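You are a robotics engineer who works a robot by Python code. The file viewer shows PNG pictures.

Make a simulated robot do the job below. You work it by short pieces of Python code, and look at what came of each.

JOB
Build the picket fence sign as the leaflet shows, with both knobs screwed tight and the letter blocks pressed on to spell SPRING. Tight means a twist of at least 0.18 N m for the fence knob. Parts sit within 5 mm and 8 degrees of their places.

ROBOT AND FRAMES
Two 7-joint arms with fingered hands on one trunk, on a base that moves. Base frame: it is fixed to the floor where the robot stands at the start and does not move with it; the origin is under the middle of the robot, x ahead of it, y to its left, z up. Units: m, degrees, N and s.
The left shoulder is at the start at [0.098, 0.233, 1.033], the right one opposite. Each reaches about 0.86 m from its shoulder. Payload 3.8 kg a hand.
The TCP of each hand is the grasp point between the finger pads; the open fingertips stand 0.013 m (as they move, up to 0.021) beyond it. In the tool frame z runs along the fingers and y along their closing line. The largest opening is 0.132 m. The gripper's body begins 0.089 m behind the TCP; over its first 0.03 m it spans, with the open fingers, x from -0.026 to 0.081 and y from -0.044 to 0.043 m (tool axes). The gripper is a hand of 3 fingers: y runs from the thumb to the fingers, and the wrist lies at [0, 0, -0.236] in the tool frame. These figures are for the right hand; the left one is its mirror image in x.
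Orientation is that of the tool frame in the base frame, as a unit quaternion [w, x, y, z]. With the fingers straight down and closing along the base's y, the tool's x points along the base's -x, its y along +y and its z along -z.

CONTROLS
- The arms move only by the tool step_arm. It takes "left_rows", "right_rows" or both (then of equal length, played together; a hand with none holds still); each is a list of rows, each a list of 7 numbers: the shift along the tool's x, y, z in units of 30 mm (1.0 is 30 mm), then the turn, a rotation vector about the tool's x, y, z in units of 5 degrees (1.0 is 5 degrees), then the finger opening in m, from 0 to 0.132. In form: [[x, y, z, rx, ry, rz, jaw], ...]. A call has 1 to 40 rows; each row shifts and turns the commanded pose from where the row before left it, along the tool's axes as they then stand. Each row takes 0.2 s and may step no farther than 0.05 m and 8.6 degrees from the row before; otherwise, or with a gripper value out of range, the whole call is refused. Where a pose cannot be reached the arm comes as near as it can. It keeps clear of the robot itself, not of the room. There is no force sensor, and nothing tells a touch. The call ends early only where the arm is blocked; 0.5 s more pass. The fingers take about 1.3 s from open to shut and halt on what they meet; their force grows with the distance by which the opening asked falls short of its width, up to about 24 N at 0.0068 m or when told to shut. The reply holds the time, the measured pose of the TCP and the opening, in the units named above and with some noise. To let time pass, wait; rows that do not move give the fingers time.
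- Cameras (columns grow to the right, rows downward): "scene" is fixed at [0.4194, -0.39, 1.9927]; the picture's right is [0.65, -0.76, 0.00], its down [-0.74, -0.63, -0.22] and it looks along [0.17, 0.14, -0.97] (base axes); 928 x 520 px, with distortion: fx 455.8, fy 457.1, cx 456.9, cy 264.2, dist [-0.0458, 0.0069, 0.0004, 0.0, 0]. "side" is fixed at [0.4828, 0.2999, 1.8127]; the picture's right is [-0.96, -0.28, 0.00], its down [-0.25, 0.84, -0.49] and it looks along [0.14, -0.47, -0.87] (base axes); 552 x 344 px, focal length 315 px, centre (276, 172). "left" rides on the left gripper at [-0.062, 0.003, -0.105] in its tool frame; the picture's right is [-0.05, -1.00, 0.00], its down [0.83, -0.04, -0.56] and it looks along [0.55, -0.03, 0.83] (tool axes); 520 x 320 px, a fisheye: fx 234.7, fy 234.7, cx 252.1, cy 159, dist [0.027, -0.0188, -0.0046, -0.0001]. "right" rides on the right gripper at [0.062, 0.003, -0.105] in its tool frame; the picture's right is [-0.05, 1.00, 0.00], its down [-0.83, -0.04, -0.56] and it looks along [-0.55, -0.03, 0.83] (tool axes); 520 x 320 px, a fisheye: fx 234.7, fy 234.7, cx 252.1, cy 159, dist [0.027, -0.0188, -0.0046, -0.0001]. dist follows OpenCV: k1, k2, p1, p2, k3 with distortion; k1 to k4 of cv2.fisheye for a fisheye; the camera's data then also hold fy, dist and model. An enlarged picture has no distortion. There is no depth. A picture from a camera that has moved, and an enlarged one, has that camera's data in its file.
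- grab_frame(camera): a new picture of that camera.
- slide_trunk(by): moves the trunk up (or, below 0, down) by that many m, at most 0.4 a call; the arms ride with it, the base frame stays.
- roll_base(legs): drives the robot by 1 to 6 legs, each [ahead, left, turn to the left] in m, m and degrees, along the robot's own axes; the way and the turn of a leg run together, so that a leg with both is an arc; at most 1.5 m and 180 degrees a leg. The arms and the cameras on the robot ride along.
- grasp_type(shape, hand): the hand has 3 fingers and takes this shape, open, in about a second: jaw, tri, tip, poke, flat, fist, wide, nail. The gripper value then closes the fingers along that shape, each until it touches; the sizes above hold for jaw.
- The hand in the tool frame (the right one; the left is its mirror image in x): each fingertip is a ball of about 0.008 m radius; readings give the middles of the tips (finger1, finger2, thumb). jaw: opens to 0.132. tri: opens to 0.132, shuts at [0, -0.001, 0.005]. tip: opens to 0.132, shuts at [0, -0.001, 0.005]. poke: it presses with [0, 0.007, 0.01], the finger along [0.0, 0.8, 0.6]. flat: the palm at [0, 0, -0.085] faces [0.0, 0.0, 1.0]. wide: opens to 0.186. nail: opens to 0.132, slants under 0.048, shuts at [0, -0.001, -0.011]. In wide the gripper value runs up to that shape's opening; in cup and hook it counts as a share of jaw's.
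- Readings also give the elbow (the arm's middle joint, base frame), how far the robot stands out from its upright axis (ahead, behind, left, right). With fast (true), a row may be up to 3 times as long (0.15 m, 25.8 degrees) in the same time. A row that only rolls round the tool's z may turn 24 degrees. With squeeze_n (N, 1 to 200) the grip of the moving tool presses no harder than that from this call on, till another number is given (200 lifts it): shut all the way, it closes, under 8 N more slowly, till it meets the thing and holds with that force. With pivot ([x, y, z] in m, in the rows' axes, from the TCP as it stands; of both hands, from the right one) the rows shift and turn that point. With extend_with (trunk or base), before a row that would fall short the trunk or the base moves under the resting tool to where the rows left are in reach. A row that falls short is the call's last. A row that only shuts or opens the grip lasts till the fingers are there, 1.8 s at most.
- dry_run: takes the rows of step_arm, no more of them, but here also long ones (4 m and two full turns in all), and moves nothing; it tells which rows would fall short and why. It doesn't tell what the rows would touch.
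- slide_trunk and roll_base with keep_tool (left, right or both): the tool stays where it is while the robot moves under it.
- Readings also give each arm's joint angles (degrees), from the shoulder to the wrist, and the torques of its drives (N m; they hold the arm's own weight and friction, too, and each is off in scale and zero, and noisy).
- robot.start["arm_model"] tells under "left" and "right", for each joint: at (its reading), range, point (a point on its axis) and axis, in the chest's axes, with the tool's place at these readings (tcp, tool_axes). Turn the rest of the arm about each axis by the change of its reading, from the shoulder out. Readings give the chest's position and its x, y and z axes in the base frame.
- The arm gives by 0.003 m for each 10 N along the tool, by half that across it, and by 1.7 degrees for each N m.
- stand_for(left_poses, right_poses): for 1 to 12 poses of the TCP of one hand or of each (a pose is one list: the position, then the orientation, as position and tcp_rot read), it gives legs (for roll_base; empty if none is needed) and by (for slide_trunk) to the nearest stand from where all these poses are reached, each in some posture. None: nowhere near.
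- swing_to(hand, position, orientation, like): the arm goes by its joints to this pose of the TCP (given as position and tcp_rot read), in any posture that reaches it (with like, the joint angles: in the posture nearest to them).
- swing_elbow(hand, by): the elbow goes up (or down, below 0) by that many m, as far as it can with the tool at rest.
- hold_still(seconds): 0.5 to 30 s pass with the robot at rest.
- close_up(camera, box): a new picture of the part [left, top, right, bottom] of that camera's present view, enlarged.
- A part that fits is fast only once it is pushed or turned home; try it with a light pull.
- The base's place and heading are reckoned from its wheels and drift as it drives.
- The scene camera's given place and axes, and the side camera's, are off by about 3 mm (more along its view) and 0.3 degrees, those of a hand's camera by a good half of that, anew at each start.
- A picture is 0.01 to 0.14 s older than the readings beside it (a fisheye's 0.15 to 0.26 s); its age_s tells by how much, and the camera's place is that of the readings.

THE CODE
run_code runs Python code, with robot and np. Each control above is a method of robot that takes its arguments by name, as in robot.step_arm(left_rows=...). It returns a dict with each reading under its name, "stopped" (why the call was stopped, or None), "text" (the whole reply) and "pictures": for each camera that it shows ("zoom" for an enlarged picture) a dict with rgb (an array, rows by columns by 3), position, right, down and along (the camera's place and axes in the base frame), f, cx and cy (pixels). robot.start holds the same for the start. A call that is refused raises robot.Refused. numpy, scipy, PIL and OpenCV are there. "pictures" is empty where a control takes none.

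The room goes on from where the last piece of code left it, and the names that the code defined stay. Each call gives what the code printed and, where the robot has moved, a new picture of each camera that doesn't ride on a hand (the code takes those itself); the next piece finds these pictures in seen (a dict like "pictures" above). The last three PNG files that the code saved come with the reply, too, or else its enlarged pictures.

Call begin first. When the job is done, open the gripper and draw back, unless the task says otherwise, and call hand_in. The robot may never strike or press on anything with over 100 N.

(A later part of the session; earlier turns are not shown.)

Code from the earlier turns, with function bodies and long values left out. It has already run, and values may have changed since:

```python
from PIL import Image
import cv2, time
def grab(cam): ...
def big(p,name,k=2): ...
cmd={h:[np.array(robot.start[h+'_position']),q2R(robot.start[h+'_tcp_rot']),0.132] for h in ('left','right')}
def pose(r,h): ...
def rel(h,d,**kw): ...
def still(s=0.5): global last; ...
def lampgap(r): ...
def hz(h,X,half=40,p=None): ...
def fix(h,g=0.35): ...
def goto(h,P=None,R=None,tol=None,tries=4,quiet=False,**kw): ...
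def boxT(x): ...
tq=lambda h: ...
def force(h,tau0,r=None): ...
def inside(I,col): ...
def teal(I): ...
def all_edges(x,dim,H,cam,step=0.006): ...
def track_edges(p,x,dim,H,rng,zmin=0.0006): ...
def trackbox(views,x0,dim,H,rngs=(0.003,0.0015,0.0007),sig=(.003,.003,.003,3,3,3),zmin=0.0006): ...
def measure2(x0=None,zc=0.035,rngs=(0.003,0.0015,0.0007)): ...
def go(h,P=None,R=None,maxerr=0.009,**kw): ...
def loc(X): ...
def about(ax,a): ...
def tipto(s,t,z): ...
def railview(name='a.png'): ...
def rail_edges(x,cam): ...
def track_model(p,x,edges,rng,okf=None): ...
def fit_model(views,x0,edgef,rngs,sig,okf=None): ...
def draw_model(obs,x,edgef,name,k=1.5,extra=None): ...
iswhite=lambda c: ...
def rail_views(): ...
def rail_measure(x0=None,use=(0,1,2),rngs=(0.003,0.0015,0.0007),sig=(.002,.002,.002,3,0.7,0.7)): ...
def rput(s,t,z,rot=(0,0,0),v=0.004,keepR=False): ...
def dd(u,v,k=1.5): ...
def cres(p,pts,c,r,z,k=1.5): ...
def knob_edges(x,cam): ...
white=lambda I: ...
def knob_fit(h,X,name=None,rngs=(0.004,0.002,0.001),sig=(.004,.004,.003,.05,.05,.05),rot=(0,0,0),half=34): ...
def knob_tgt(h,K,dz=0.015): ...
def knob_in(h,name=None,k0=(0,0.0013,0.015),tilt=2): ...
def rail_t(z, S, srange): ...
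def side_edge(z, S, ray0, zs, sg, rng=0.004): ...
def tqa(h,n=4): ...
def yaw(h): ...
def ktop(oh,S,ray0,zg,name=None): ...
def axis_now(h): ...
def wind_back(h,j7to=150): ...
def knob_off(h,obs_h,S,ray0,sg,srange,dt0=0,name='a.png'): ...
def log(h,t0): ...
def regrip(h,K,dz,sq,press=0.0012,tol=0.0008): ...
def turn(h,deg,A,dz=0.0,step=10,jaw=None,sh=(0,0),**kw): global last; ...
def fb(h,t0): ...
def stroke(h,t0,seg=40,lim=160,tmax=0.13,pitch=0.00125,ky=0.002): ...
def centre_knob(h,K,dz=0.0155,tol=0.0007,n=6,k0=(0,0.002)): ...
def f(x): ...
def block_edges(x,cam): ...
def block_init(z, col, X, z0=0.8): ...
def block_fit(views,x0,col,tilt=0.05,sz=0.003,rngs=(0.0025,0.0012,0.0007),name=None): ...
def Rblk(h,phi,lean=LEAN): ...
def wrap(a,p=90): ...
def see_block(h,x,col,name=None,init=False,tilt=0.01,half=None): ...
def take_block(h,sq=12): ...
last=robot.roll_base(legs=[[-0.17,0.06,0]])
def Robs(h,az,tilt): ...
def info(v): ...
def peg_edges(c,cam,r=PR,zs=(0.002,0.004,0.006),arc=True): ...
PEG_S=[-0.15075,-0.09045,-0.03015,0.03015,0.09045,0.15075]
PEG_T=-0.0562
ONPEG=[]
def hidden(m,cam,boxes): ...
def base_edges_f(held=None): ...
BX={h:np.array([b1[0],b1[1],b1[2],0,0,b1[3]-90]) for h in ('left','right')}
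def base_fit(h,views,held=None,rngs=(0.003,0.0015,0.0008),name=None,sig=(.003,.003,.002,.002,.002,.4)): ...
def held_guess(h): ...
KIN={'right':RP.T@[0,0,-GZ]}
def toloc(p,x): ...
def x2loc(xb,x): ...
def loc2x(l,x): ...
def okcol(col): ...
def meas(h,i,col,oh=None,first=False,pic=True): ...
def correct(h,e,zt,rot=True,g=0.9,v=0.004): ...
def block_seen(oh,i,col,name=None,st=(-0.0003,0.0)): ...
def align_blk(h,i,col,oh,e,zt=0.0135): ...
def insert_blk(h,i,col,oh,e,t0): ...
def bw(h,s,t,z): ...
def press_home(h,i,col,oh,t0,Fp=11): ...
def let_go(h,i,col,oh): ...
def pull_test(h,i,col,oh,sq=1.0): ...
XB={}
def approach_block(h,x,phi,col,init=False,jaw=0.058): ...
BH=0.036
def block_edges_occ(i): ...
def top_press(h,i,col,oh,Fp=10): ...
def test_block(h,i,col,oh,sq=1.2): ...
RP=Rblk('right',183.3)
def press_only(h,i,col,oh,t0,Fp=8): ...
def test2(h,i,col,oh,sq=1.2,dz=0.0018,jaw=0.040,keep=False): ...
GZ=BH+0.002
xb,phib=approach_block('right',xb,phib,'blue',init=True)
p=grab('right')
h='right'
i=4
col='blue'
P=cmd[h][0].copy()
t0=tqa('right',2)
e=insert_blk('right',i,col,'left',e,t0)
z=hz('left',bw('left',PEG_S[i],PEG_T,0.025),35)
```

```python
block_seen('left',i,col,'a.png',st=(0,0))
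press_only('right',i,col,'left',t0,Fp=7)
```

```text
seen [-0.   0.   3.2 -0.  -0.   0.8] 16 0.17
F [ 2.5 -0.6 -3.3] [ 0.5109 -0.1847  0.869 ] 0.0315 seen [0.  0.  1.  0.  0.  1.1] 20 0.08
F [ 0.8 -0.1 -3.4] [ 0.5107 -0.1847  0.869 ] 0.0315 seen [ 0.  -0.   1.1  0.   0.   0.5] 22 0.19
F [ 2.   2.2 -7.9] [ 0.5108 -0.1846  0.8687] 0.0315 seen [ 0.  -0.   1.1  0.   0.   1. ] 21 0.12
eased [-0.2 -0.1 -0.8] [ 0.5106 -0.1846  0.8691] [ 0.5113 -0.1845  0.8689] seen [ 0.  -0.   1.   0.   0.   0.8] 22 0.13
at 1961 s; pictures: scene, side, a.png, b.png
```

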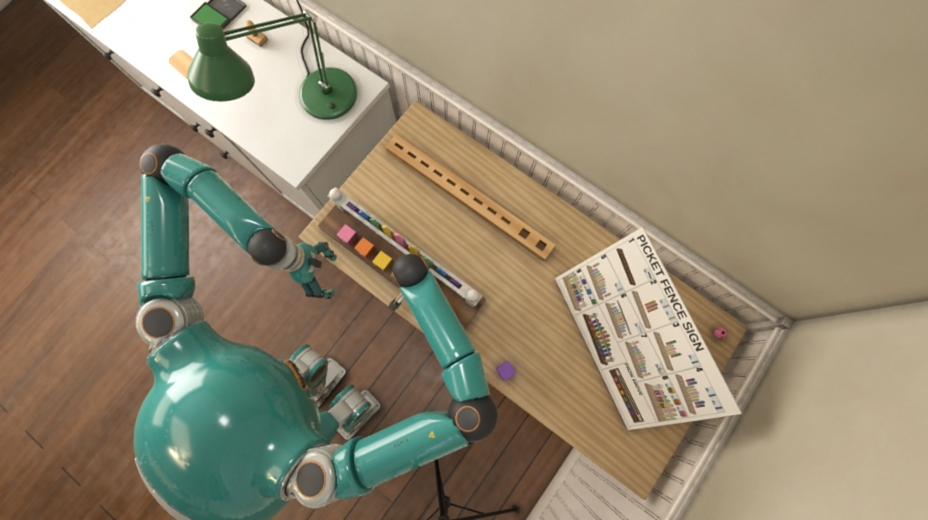

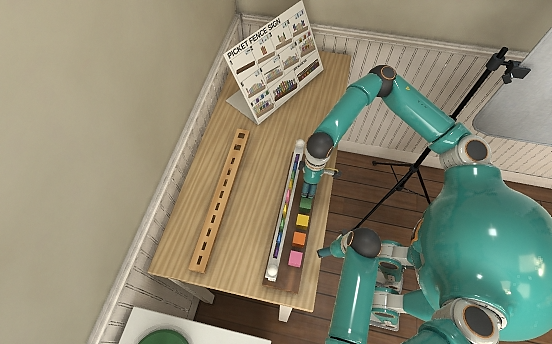

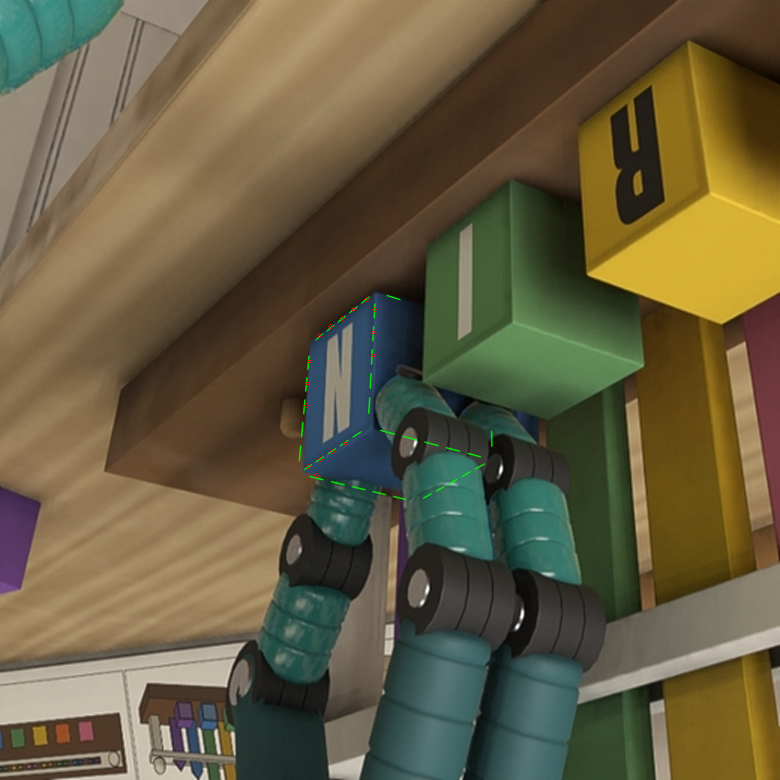

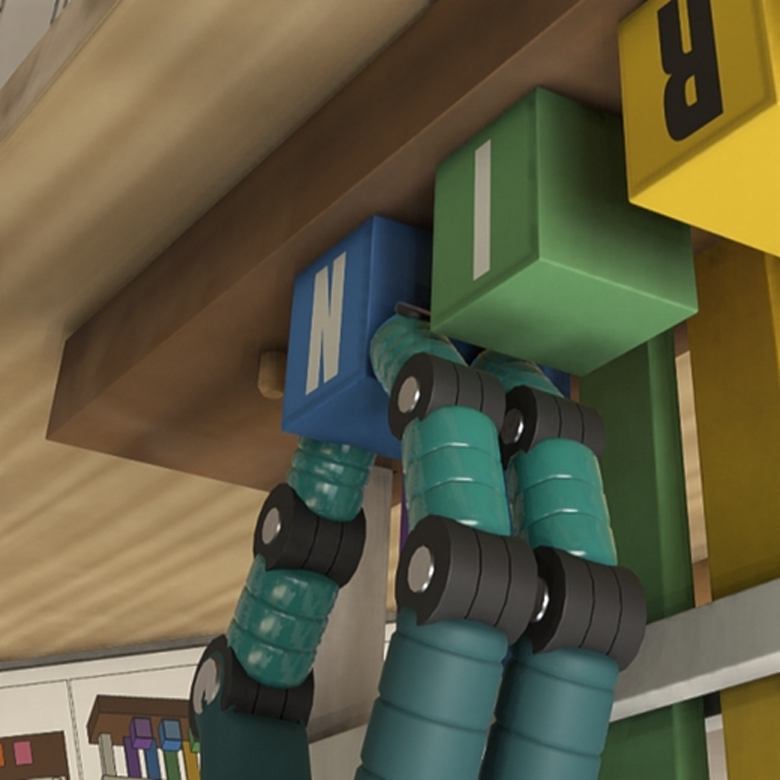

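```python
def light_pull(h,i,col,oh,t0,sq=1.2):
    go(h,jaw=0.0,squeeze_n=sq,quiet=True); still(1.0); print(last[h+'_gripper_width'],force(h,t0).round(1),end=''); l0=block_seen(oh,i,col,st=(0,0)); ok=True
    for it in range(2):
        rel(h,[0,0,0.0016],quiet=True); ta=tqa(h,3); F=force(h,t0+tq(h)-ta); print(F.round(1),pose(last,h)[0],last[h+'_gripper_width'],end=''); l=block_seen(oh,i,col,st=(0,0))
        if l[2]-l0[2]>0.001: ok=False; break
    print(col,'FAST' if ok else 'LOOSE'); return ok
if light_pull('right',i,col,'left',t0): let_go('right',i,col,'left')
```

```text
0.0319 [ 0.4 -0.7 -1.9] seen [ 0.  -0.   1.   0.   0.   0.1] 21 0.13
[ 1.1 -1.6  0.8] [ 0.511  -0.1868  0.8699] 0.0323 seen [ 0.  -0.   1.1  0.   0.   1.3] 22 0.16
[ 0.5 -2.4  1.4] [ 0.5106 -0.1848  0.8711] 0.0322 seen [ 0.  -0.   0.9  0.   0.   1.2] 23 0.2
blue FAST
right t=1972 [ 0.5076 -0.1865  0.9132] err [-0.3 -0.7  2.2] rot [-0.1  0.  -0. ] w 0.0484 q [132.  61. -82. 101. -73.  88. 156.] lamp 0.111
 seen [ 0.  -0.   1.   0.   0.   1.1] 37 0.15
at 1972 s; pictures: scene, side, a.png
```

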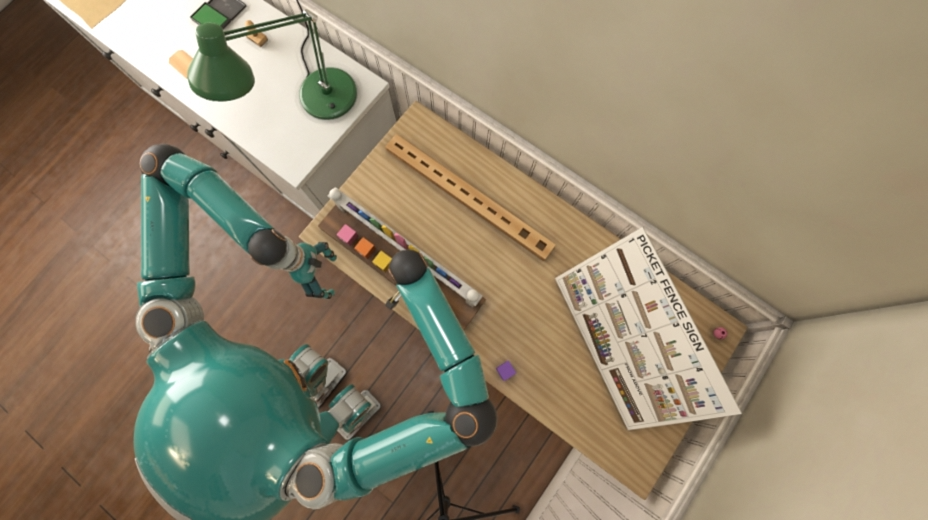

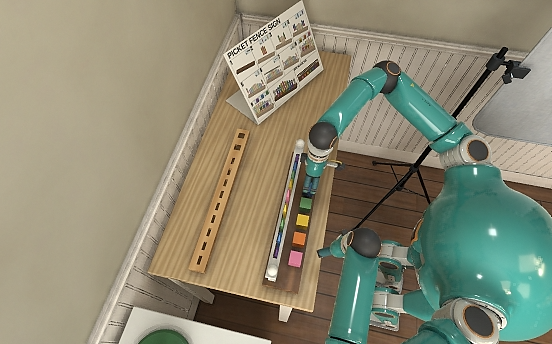

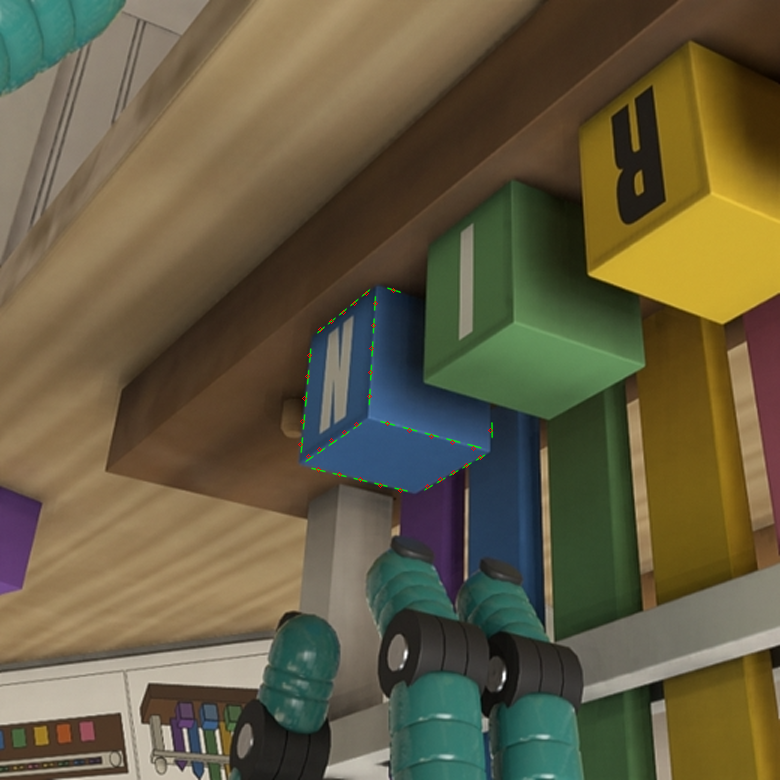

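```python
h='right'
goto(h,bw(h,PEG_S[4]+0.01,PEG_T-0.010,0.11),RP,v=0.015,quiet=True)
goto(h,bw(h,0.27,PEG_T-0.015,0.11),RP,v=0.025,jaw=0.058)
goto('left',[0.391,-0.06,0.90],v=0.015)
xp=np.array([0.495,-0.483,0.7985,0,0,-25.0]); phip=245.0
goto(h,[0.495,-0.46,0.94],Rblk(h,220),v=0.025,w=7)
xp,phip=approach_block('right',xp,phip,'purple',init=True)
p=grab('right'); Image.fromarray(cv2.resize(p['rgb'],None,fx=2,fy=2,interpolation=cv2.INTER_CUBIC)).save('b.png')
```

```text
right t=1976 [ 0.5047 -0.3639  0.9449] err [0.7 0.9 1. ] rot [ 0.4 -0.1  0. ] w 0.0579 q [132.  88. -82. 108. -74.  92. 137.] lamp 0.111
left t=1978 [ 0.3913 -0.0605  0.8998] err [ 0.3 -0.5 -0.2] rot [-0.1  0.1 -0. ] w 0.0697 q [128.  61. -72. 131. -82.  78. 135.] lamp 0.098
right t=1980 [ 0.4945 -0.4605  0.9386] err [-0.5 -0.5 -1.4] rot [ 0.1  0.2 -0.2] w 0.0579 q [125.  99. -79. 103. -72.  92.  83.] lamp 0.098
right t=1981 [ 0.4963 -0.4838  0.8818] err [ 1.3 -0.8 -1.7] rot [ 0.   0.2 -0.2] w 0.0579 q [117. 101. -81. 102. -72.  85.  52.] lamp 0.098
 block [  0.4977  -0.4815   0.7973   0.0022   0.0003 -18.7196] res 0.041 n 24
right t=1983 [ 0.4976 -0.4813  0.8558] err [-0.1  0.2  0.5] rot [-0.5 -0.2 -0.1] w 0.0579 q [114. 100. -81. 102. -73.  81.  46.] lamp 0.098
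 block [  0.497   -0.4806   0.7999   0.005    0.0001 -18.5658] res 0.072 n 35
 block [  0.4967  -0.4811   0.7977   0.0072  -0.0004 -18.4783] res 0.070 n 35
  off [ 0.5 -0.3  2.8] yaw 0.1
 block [  0.4975  -0.4808   0.7984   0.0093  -0.001  -18.5321] res 0.076 n 35
  off [-0.5 -1.   1.8] yaw 0.0
 block [  0.4972  -0.481    0.7983   0.0114  -0.002  -18.417 ] res 0.073 n 35
  off [ 1.5  0.  -1.8] yaw 0.1
 block [  0.4971  -0.4822   0.7982   0.0135  -0.0025 -18.474 ] res 0.071 n 35
  off [ 1.2  0.6 -0.4] yaw 0.1
at 1988 s; pictures: scene, side, a.png, b.png
```

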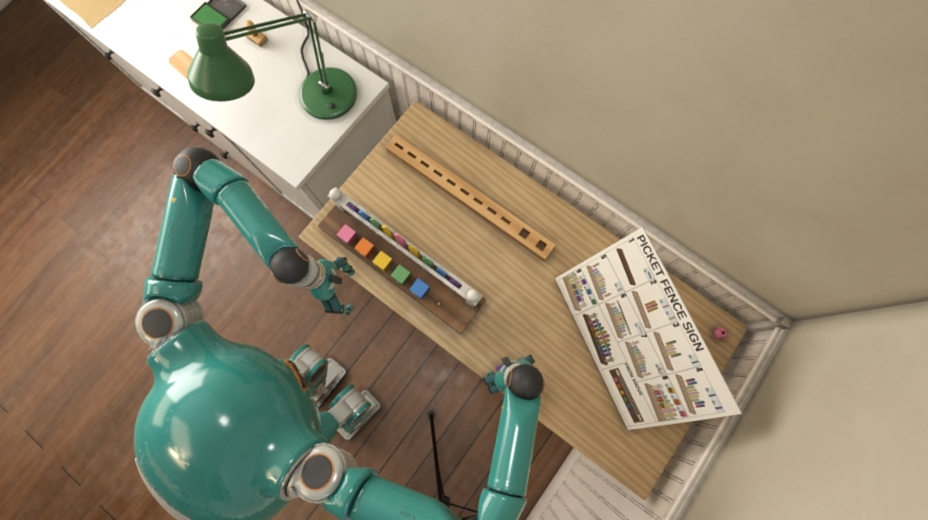

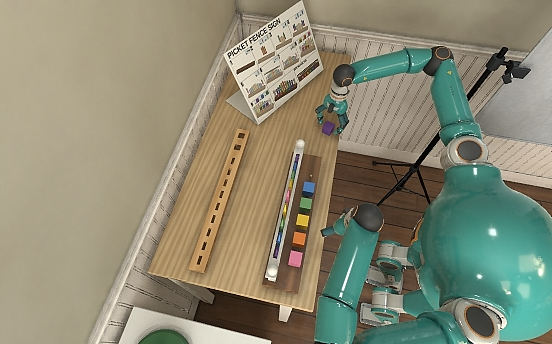

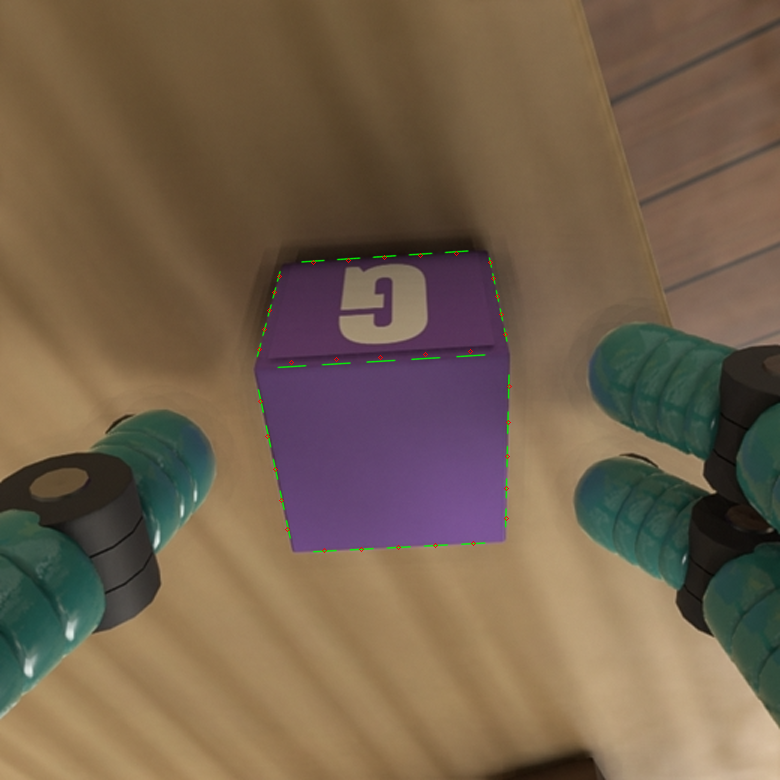

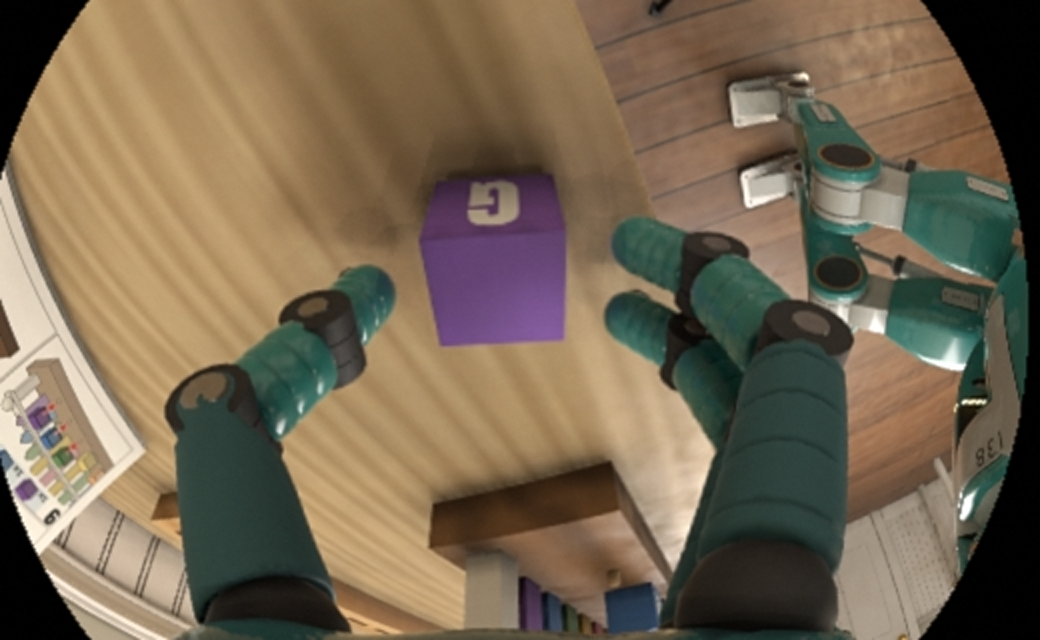

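```python
h='right'; i=5; col='purple'
take_block('right',sq=14); KIN['right']=Rblk('right',phip).T@[0,0,-GZ]
P=cmd[h][0].copy(); P[2]=0.92
goto(h,P,v=0.015,quiet=True)
goto(h,[0.50,-0.44,0.935],RP,v=0.02,w=7)
goto(h,bw(h,0.27,PEG_T-0.012,0.10),RP,v=0.02)
goto(h,bw(h,PEG_S[i]+0.01,PEG_T-0.006,0.10),RP,v=0.02)
goto(h,bw(h,PEG_S[i]+0.004,PEG_T,GZ+0.035),RP,v=0.01)
e=meas('right',i,col,'left',first=True)
```

```text
w 0.0321 0.0318 [0.1 0.2 0.5] [[0.0121, 0.0245, 0.005], [-0.0126, 0.0239, 0.0055], [-0.0002, -0.0237, 0.0038]]
right t=1996 [ 0.5009 -0.4403  0.9377] err [ 0.9 -0.3  2.7] rot [ 0.2  0.  -0.1] w 0.0319 q [127.  96. -81. 106. -75.  92. 125.] lamp 0.098
right t=1998 [ 0.5072 -0.3622  0.9334] err [ 0.2  2.5 -0.5] rot [0.2 0.  0. ] w 0.0319 q [132.  87. -83. 109. -75.  90. 137.] lamp 0.098
right t=2000 [ 0.507  -0.2555  0.9338] err [ 0.2 -0.3 -0.1] rot [ 0.2  0.  -0.1] w 0.0319 q [133.  72. -82. 108. -75.  90. 152.] lamp 0.1
right t=2002 [ 0.5123 -0.2483  0.9063] err [-0.1  0.6 -0.6] rot [ 0.2  0.  -0.1] w 0.0327 q [130.  71. -83. 108. -78.  87. 153.] lamp 0.1
 own   [ 4.4 -2.7 38.  -1.5 -0.1 -0.2] n 30 27 res 0.03 0.04
 both  [ 4.2 -3.2 39.2 -1.3  0.2  0.4] n [28, 26] 28 res 0.07 0.04
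at 2002 s; pictures: scene, side, b.png, a.png, c.png
```

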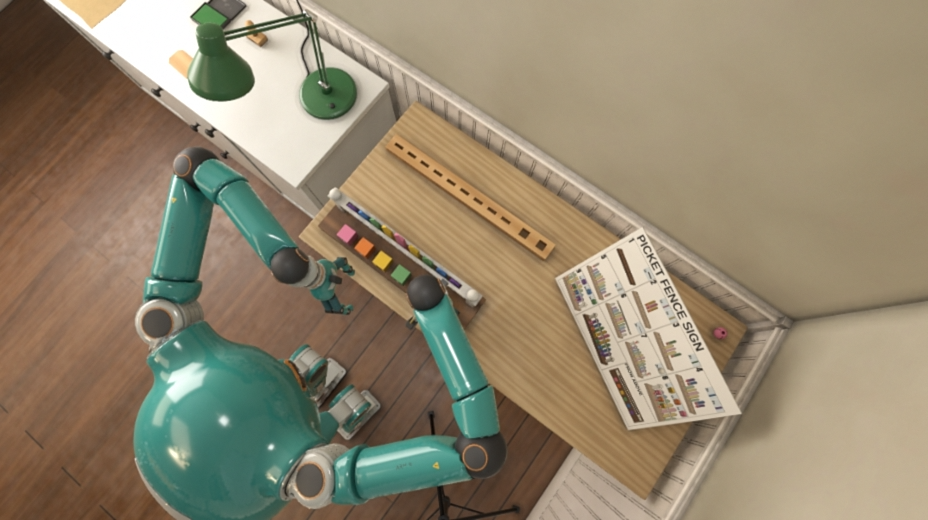

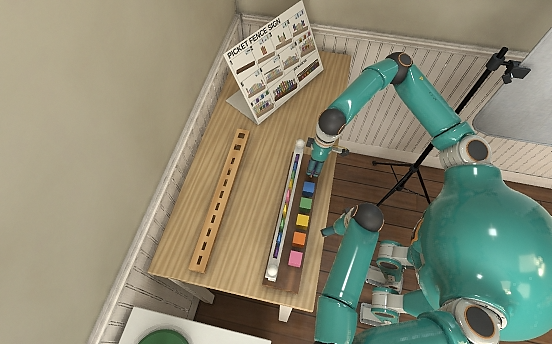

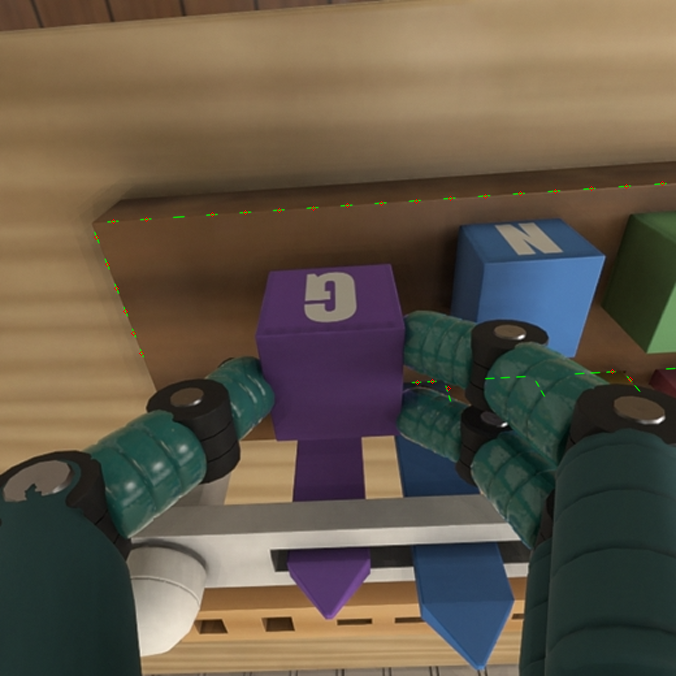

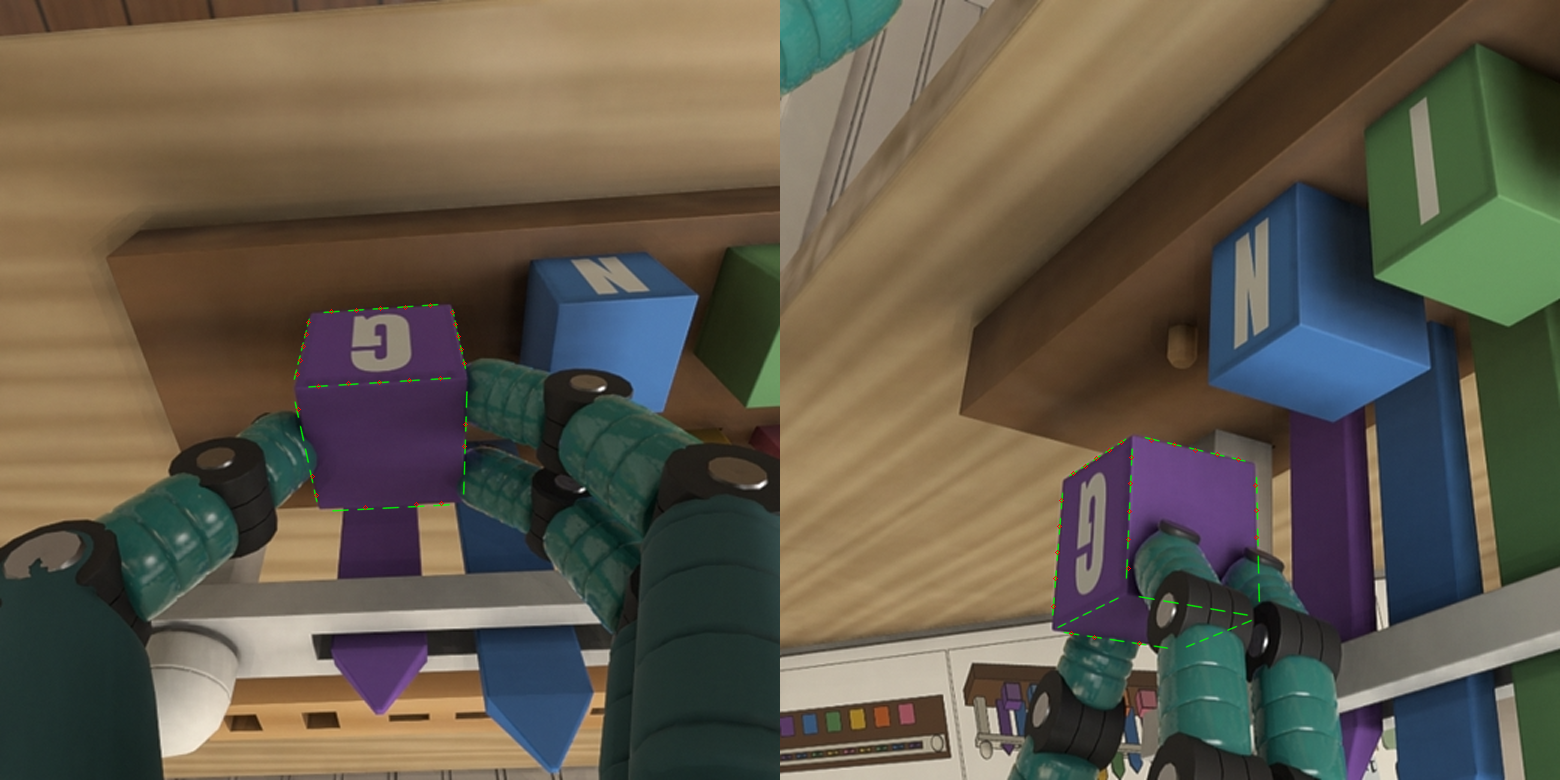

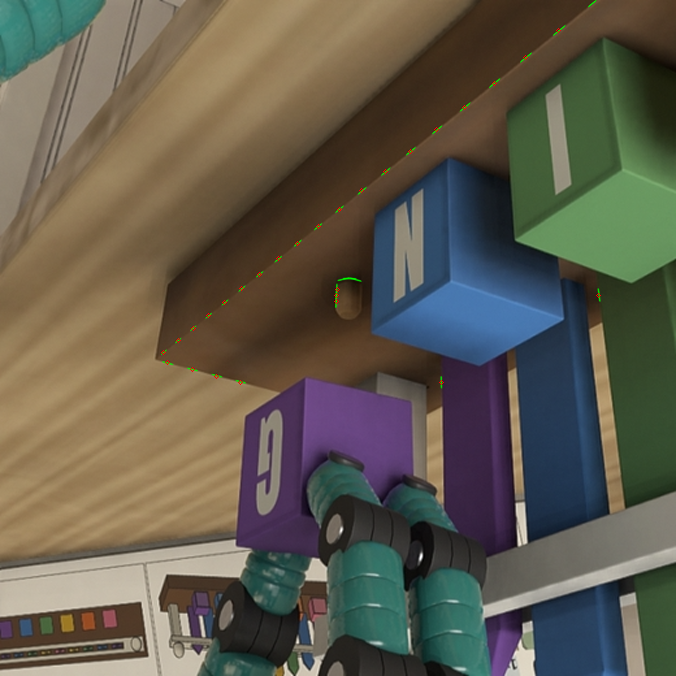

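```python
correct('right',e,0.02); e=meas('right',i,col,'left',pic=False)
e=align_blk('right',i,col,'left',e)
print(pose(last,h)[0],BX)
t0=tqa('right',2)
e=insert_blk('right',i,col,'left',e,t0)
print(e,force('right',t0),pose(last,h)[0])
block_seen('left',i,col,'a.png',st=(0,0))
```

```text
own   [ 2.9  0.  16.2 -0.5 -0.5 -0.1] n 28 23 res 0.03 0.03
 both  [ 2.8 -0.5 16.6 -0.7 -0.5  0.3] n [28, 12] 24 res 0.09 0.04
 own   [-1.4 -1.2 17.5 -0.5 -0.6 -0.1] n 29 23 res 0.04 0.04
 both  [-0.5  0.3 16.9  0.9 -2.2 -0.6] n [20, 19] 25 res 0.11 0.05
 own   [-2.2 -2.  15.3  0.2  1.6  0.4] n 26 21 res 0.02 0.02
 both  [-1.8 -1.5 14.  -1.   0.8 -0.6] n [30, 15] 26 res 0.15 0.03
 own   [-0.4 -0.8 14.8 -0.2  0.6  0.8] n 28 21 res 0.03 0.01
 both  [-0.3 -0.3 13.9 -0.4  0.4 -0. ] n [27, 17] 22 res 0.15 0.03
[ 0.5157 -0.2453  0.8812] {'left': array([  0.5654,  -0.0996,   0.8273,   0.    ,  -0.    , -86.6238]), 'right': array([  0.5611,  -0.0924,   0.8292,   0.    ,  -0.    , -86.6509])}
F [ 0.4 -0.6 -1.1] cz 0.8770 0.0324
 own   [ 0.1  0.9  9.8 -0.3  0.6  0.6] n 29 22 res 0.03 0.04
 both  [ 0.7  2.3  8.7  0.8 -0.2  0.5] n [20, 16] 23 res 0.07 0.03
F [ 0.3 -1.4 -1.4] cz 0.8752 0.0324
 own   [-0.8  0.2  7.7 -0.   0.9  0.7] n 28 21 res 0.04 0.04
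 both  [-0.2  1.2  6.8  0.5  0.1 -0. ] n [26, 16] 24 res 0.09 0.02
F [-0.1 -1.6 -1. ] cz 0.8734 0.0324
 own   [-1.5 -0.2  7.5  0.2  1.1  0.7] n 29 19 res 0.03 0.04
 both  [-1.6  0.3  6.4 -0.1  1.3 -0. ] n [29, 17] 21 res 0.16 0.05
F [-0.7 -2.  -1. ] cz 0.8716 0.0324
 own   [-1.5 -0.4  6.1  0.9  1.1  0.7] n 30 20 res 0.03 0.02
 both  [-0.9  0.5  4.6  0.9  0.4  0.2] n [28, 20] 22 res 0.12 0.04
F [ 0.8 -1.6 -1.5] cz 0.8698 0.0324
 own   [ 1.2  1.4  0.3 -0.4  1.1  0.6] n 29 21 res 0.04 0.04
 both  [ 1.8  2.7 -0.9  0.4  0.3  0.5] n [21, 9] 22 res 0.06 0.04
[ 0.0018  0.0027 -0.0009  0.3836  0.3146  0.4887] [ 0.7891 -1.6205 -1.4742] [ 0.5156 -0.2457  0.87  ]
 seen [-0.   0.   3.3  0.   0.  -2.8] 11 0.1
at 2013 s; pictures: scene, side, a.png
```

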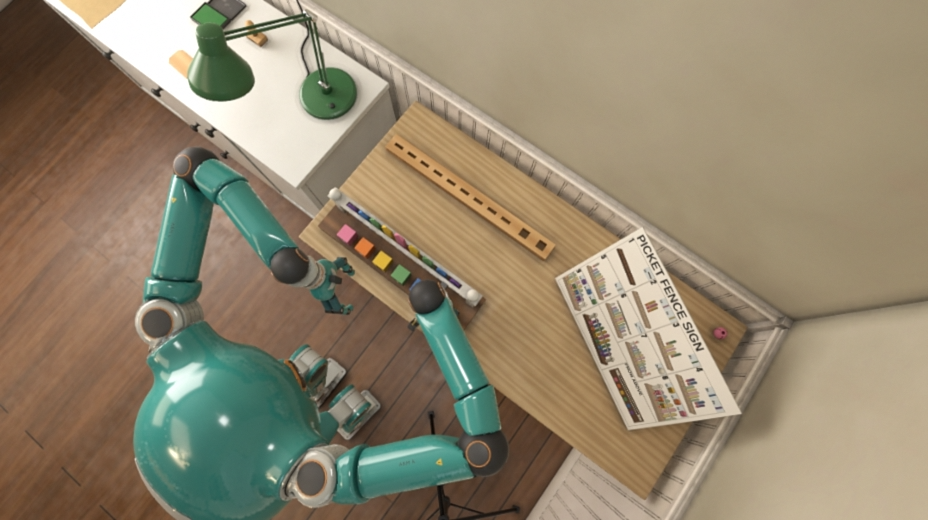

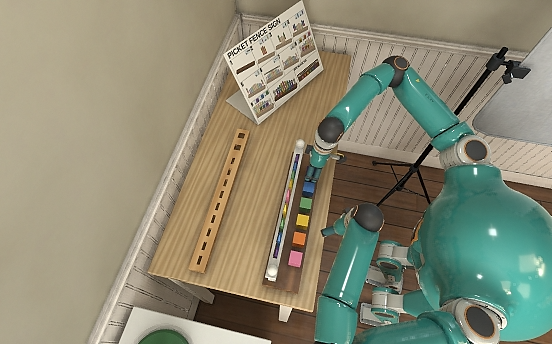

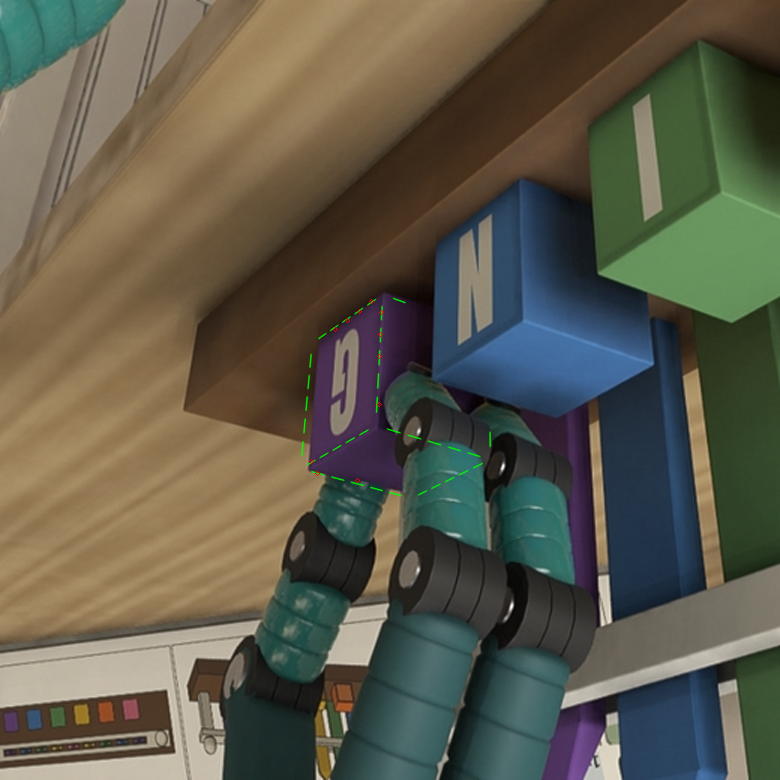

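```python
XREF={}
def blk_rel(oh,i,col,j,colj,name=None,z0=0.001):
    xr0=XREF.get((oh,j),np.r_[bw(oh,PEG_S[j],PEG_T,0.0005),0,0,3.3])
    z=hz(oh,(xr0[:3]+bw(oh,PEG_S[i],PEG_T,0))/2+[0,0,0.018],50)
    ok=lambda c: (None if c=='orange' else (lambda I: bool(inside(I[None],c)[0])))
    xr,obs,m=fit_model([z],xr0,block_edges,(0.004,0.002,0.001,0.0006),(.004,.004,.002,.01,.01,1),ok(colj)); XREF[(oh,j)]=xr.copy()
    o,R=boxT(BX[oh]); x0=np.r_[xr[:3]+R@[PEG_S[i]-PEG_S[j],0,z0],0,0,3.3]
    x,obs2,m2=fit_model([z],x0,block_edges,(0.003,0.0015,0.0007),(.00003,.00003,.003,.01,.01,2),ok(col))
    if name: draw_model(obs2,x,block_edges,name)
    print(' rel z %.1f yaw %.1f n %d %d res %.2f %.2f'%((x[2]-xr[2])*1e3,x[5]-3.3,len(obs[0][1]),len(obs2[0][1]),m,m2),xr.round(4)); return x[2]-xr[2]
BX['left']=np.array([0.5625,-0.0975,0.829,0,0,-86.65])
blk_rel('left',4,'blue',3,'green')
blk_rel('left',5,'purple',4,'blue','a.png',0.002)
h='right'
for it in range(8):
    F=force(h,t0); rel(h,np.r_[-F[:2]*0.0001,-0.0013],quiet=True,maxerr=0.014); still(0.5); F=force(h,t0)
    print('F',F.round(1),pose(last,h)[0],last[h+'_gripper_width'],end=''); blk_rel('left',5,'purple',4,'blue','b.png')
    if F[2]<-8: break
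for it in range(8):
    F=force(h,t0)
    if F[2]>-5.5: break
    rel(h,np.r_[-F[:2]*0.0001,min(0.0013,(-F[2]-5)*0.0003+0.0005)],quiet=True,maxerr=0.014); still(0.5)
print('eased',force(h,t0).round(1),pose(last,h)[0],end=''); blk_rel('left',5,'purple',4,'blue')
```

```text
rel z -0.0 yaw 0.8 n 38 32 res 0.09 0.14 [ 0.5071 -0.1243  0.832  -0.0006 -0.0042  4.1955]
 rel z 2.4 yaw 1.4 n 32 16 res 0.09 0.05 [ 0.5113 -0.185   0.8316 -0.0012 -0.0026  4.3071]
F [ 0.7 -1.4 -1.5] [ 0.5156 -0.2456  0.87  ] 0.0324 rel z 2.5 yaw 1.4 n 31 17 res 0.08 0.07 [ 0.5114 -0.1852  0.8315 -0.0027 -0.0046  4.2533]
F [ 1.  -1.  -2.4] [ 0.5155 -0.2454  0.8676] 0.0324 rel z 1.1 yaw 1.3 n 32 19 res 0.08 0.06 [ 0.5113 -0.1851  0.8316 -0.004  -0.0069  4.3768]
F [ 1.  -0.5 -2.8] [ 0.5152 -0.2453  0.8672] 0.0324 rel z 0.4 yaw 1.1 n 31 19 res 0.08 0.09 [ 0.5113 -0.185   0.8316 -0.0055 -0.0091  4.2687]
F [ 3.1  1.2 -6. ] [ 0.5146 -0.2439  0.8682] 0.0324 rel z 0.2 yaw 1.2 n 31 18 res 0.07 0.12 [ 0.5115 -0.1853  0.8314 -0.0068 -0.0116  4.2436]
F [  1.4   1.3 -10.3] [ 0.5145 -0.2439  0.8679] 0.0324 rel z 0.1 yaw 1.1 n 31 18 res 0.07 0.07 [ 0.5112 -0.185   0.8317 -0.0082 -0.0139  4.1315]
eased [ 0.1  0.1 -3.7] [ 0.5144 -0.2439  0.8683] rel z 0.1 yaw 1.1 n 32 18 res 0.06 0.12 [ 0.5112 -0.1849  0.8317 -0.0098 -0.016   4.2717]
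at 2020 s; pictures: scene, side, a.png, b.png
```

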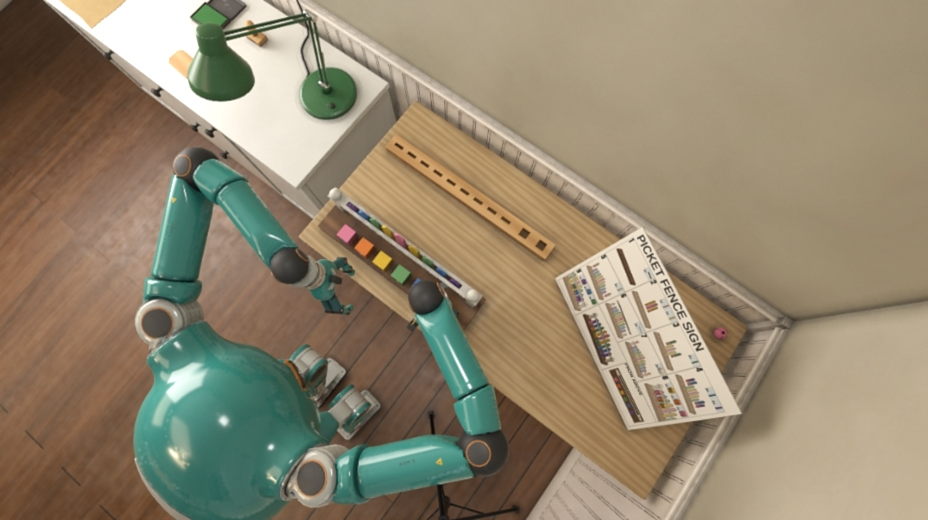

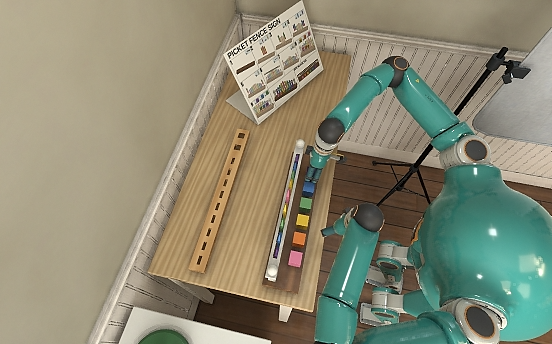

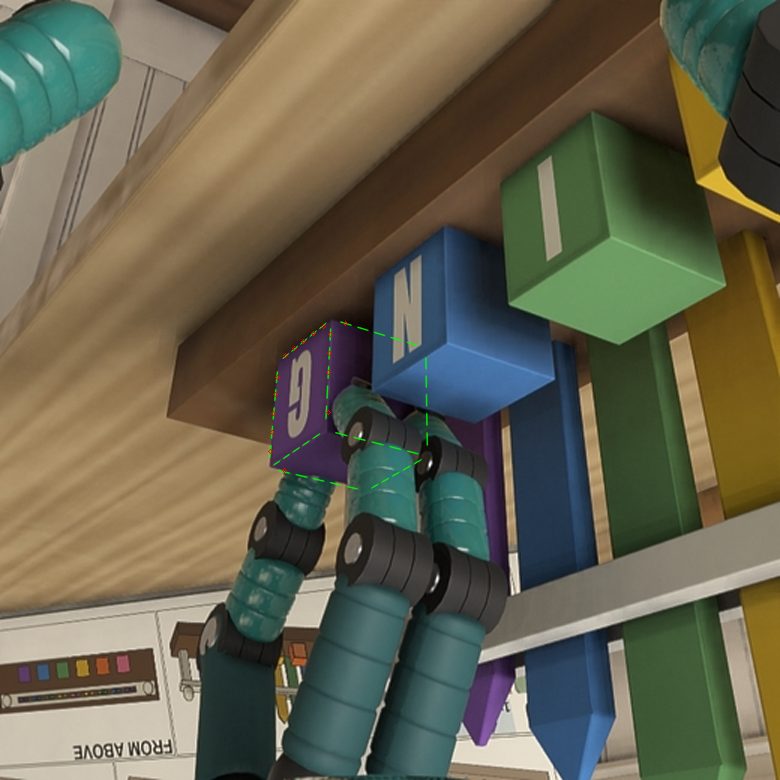

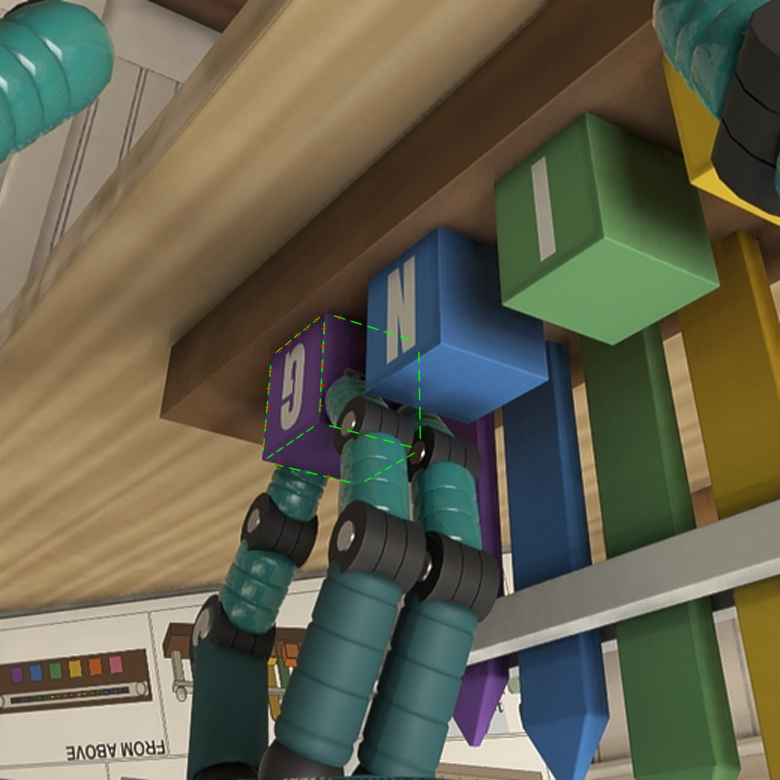

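```python
h='right'
go(h,jaw=0.0,squeeze_n=1.2,quiet=True); still(1.0); print(last[h+'_gripper_width'],force(h,t0).round(1),end=''); z0=blk_rel('left',5,'purple',4,'blue'); ok=True
for it in range(3):
    rel(h,[0,0,0.0016],quiet=True); ta=tqa(h,3); F=force(h,t0+tq(h)-ta); print(F.round(1),pose(last,h)[0],last[h+'_gripper_width'],end=''); z=blk_rel('left',5,'purple',4,'blue')
    if z-z0>0.001: ok=False; break
print('FAST' if ok else 'LOOSE')
if ok:
    go(h,jaw=0.0405,quiet=True); still(0.5); print('free',force(h,t0).round(1)); rel(h,[0,0,0.010],v=0.004,quiet=True); go(h,jaw=0.048,quiet=True); still(0.5); fix(h,0.7)
    goto(h,cmd[h][0]+[-0.003,0,0.03],v=0.008); ONPEG.append(5); blk_rel('left',5,'purple',4,'blue','a.png')
```

```text
0.0335 [-0.1 -0.5 -3.1] rel z -0.0 yaw 1.3 n 33 19 res 0.08 0.07 [ 0.5109 -0.1848  0.8319 -0.0111 -0.0185  4.1316]
[ 0.8 -1.9  0.6] [ 0.5158 -0.2464  0.8689] 0.0336 rel z 0.2 yaw 1.3 n 32 18 res 0.08 0.11 [ 0.5114 -0.1852  0.8316 -0.0124 -0.021   4.1838]
[ 0.  -1.4  0.6] [ 0.5147 -0.2454  0.8689] 0.0337 rel z 0.1 yaw 1.3 n 32 18 res 0.08 0.08 [ 0.5114 -0.1851  0.8315 -0.0135 -0.0234  4.2402]
[-0.2 -2.2  0.5] [ 0.5138 -0.2459  0.8703] 0.0337 rel z 0.1 yaw 1.3 n 33 18 res 0.08 0.08 [ 0.5113 -0.1851  0.8317 -0.0149 -0.0259  4.2221]
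FAST
free [ 0.1  0.1 -0.8]
right t=2033 [ 0.5108 -0.2458  0.911 ] err [ 0.4 -1.2 -1.6] rot [0.1 0.  0.2] w 0.0474 q [131.  72. -82. 110. -78.  86. 153.] lamp 0.098
 rel z -0.0 yaw 1.3 n 36 37 res 0.08 0.09 [ 0.511  -0.1849  0.8318 -0.0163 -0.0295  4.0788]
at 2033 s; pictures: scene, side, a.png
```

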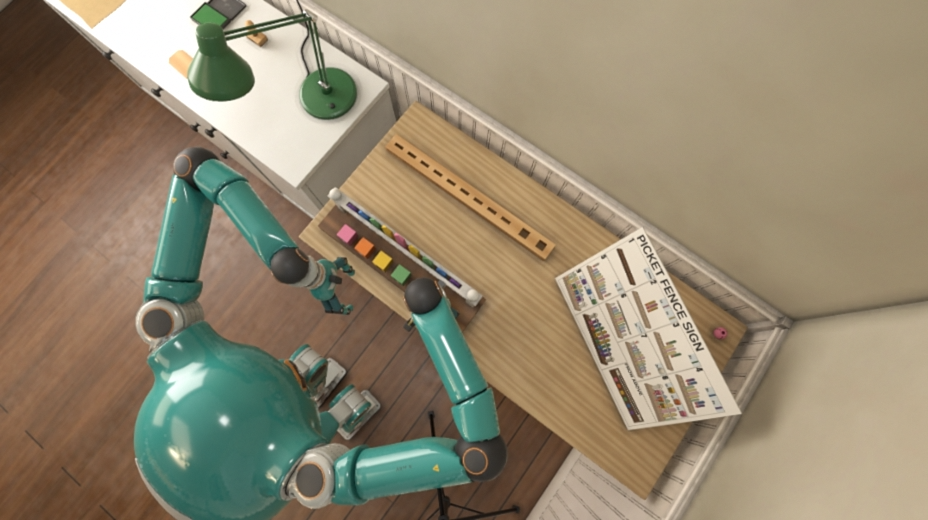

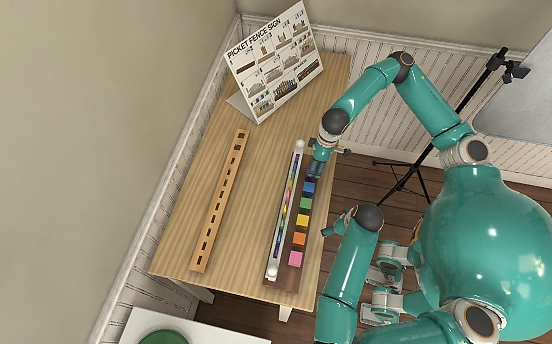

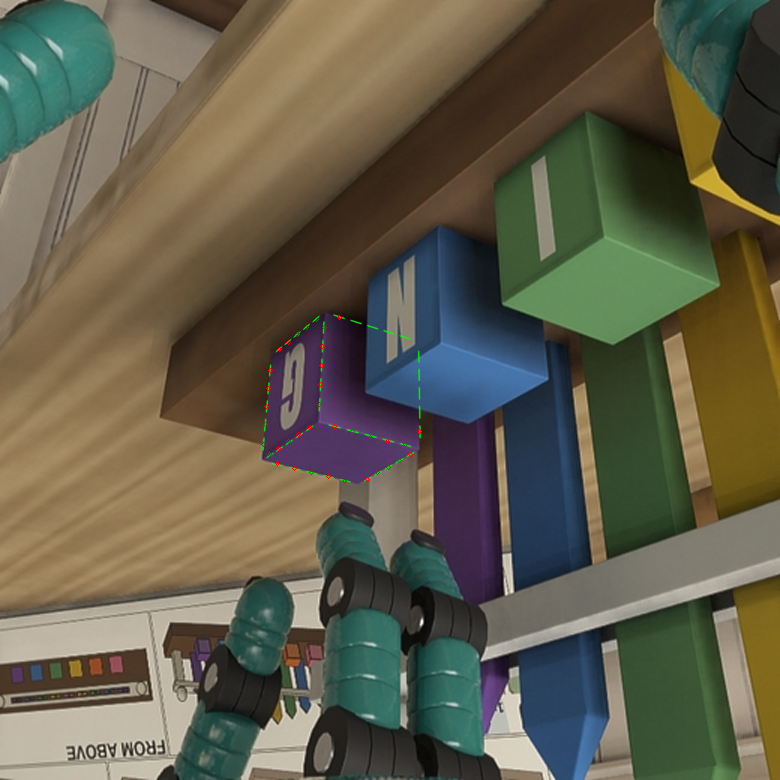

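```python
h='right'
goto(h,bw(h,PEG_S[5]+0.01,PEG_T-0.02,0.13),RP,v=0.015)
COLS=['pink','orange','yellow','green','blue','purple']
XREF.clear()
for i,y in [(4,0.0),(3,0.06),(2,0.12),(1,0.18)]:
    goto('left',[0.388-y*0.058,y,0.90],v=0.015,quiet=True); still(0.5)
    print(COLS[i],'vs',COLS[i-1], 'lamp',lampgap(last))
    for k in range(3): blk_rel('left',i,COLS[i],i-1,COLS[i-1],'a.png' if i==1 else ('b.png' if i==2 else 'c.png'),0.0)
```

```text
right t=2035 [ 0.4938 -0.2564  0.9607] err [ 0.7 -1.6 -1. ] rot [ 0.1 -0.1 -0.2] w 0.0474 q [136.  73. -79. 109. -72.  93. 153.] lamp 0.098
blue vs green lamp 0.112
 rel z 0.0 yaw 0.8 n 30 37 res 0.07 0.09 [ 0.507  -0.1263  0.8321 -0.0001 -0.0029  4.1245]
 rel z -0.1 yaw 0.7 n 31 37 res 0.08 0.08 [ 0.5067 -0.1259  0.8324 -0.0007 -0.0058  4.3012]
 rel z -0.1 yaw 0.7 n 31 36 res 0.08 0.07 [ 0.5068 -0.126   0.8323 -0.0013 -0.0088  4.2795]
green vs yellow lamp 0.153
 rel z -0.1 yaw 0.9 n 38 27 res 0.08 0.08 [ 0.5027 -0.066   0.8323 -0.0016 -0.0036  4.1903]
 rel z -0.1 yaw 0.9 n 37 28 res 0.09 0.08 [ 0.5026 -0.0659  0.8324 -0.0032 -0.0073  4.1239]
 rel z -0.2 yaw 0.9 n 37 28 res 0.09 0.08 [ 0.5028 -0.0661  0.8323 -0.0047 -0.011   4.1199]
yellow vs orange lamp 0.177
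 rel z -0.1 yaw 0.8 n 40 38 res 0.09 0.09 [ 0.4986 -0.0061  0.8325 -0.0012 -0.0039  3.9547]
 rel z -0.1 yaw 0.8 n 39 38 res 0.08 0.09 [ 0.4986 -0.006   0.8324 -0.0027 -0.0075  3.9046]
 rel z -0.1 yaw 0.8 n 39 38 res 0.08 0.09 [ 0.4986 -0.0061  0.8324 -0.0042 -0.011   3.9272]
orange vs pink lamp 0.16
 rel z -0.2 yaw 0.6 n 45 40 res 0.08 0.08 [ 0.4946  0.0536  0.833   0.0032 -0.0036  3.6456]
 rel z -0.2 yaw 0.7 n 45 41 res 0.08 0.08 [ 0.4946  0.0536  0.8331  0.0067 -0.0071  3.6589]
 rel z -0.2 yaw 0.7 n 45 41 res 0.08 0.08 [ 0.4946  0.0536  0.8331  0.01   -0.0106  3.6223]
at 2045 s; pictures: scene, side, c.png, b.png, a.png
```

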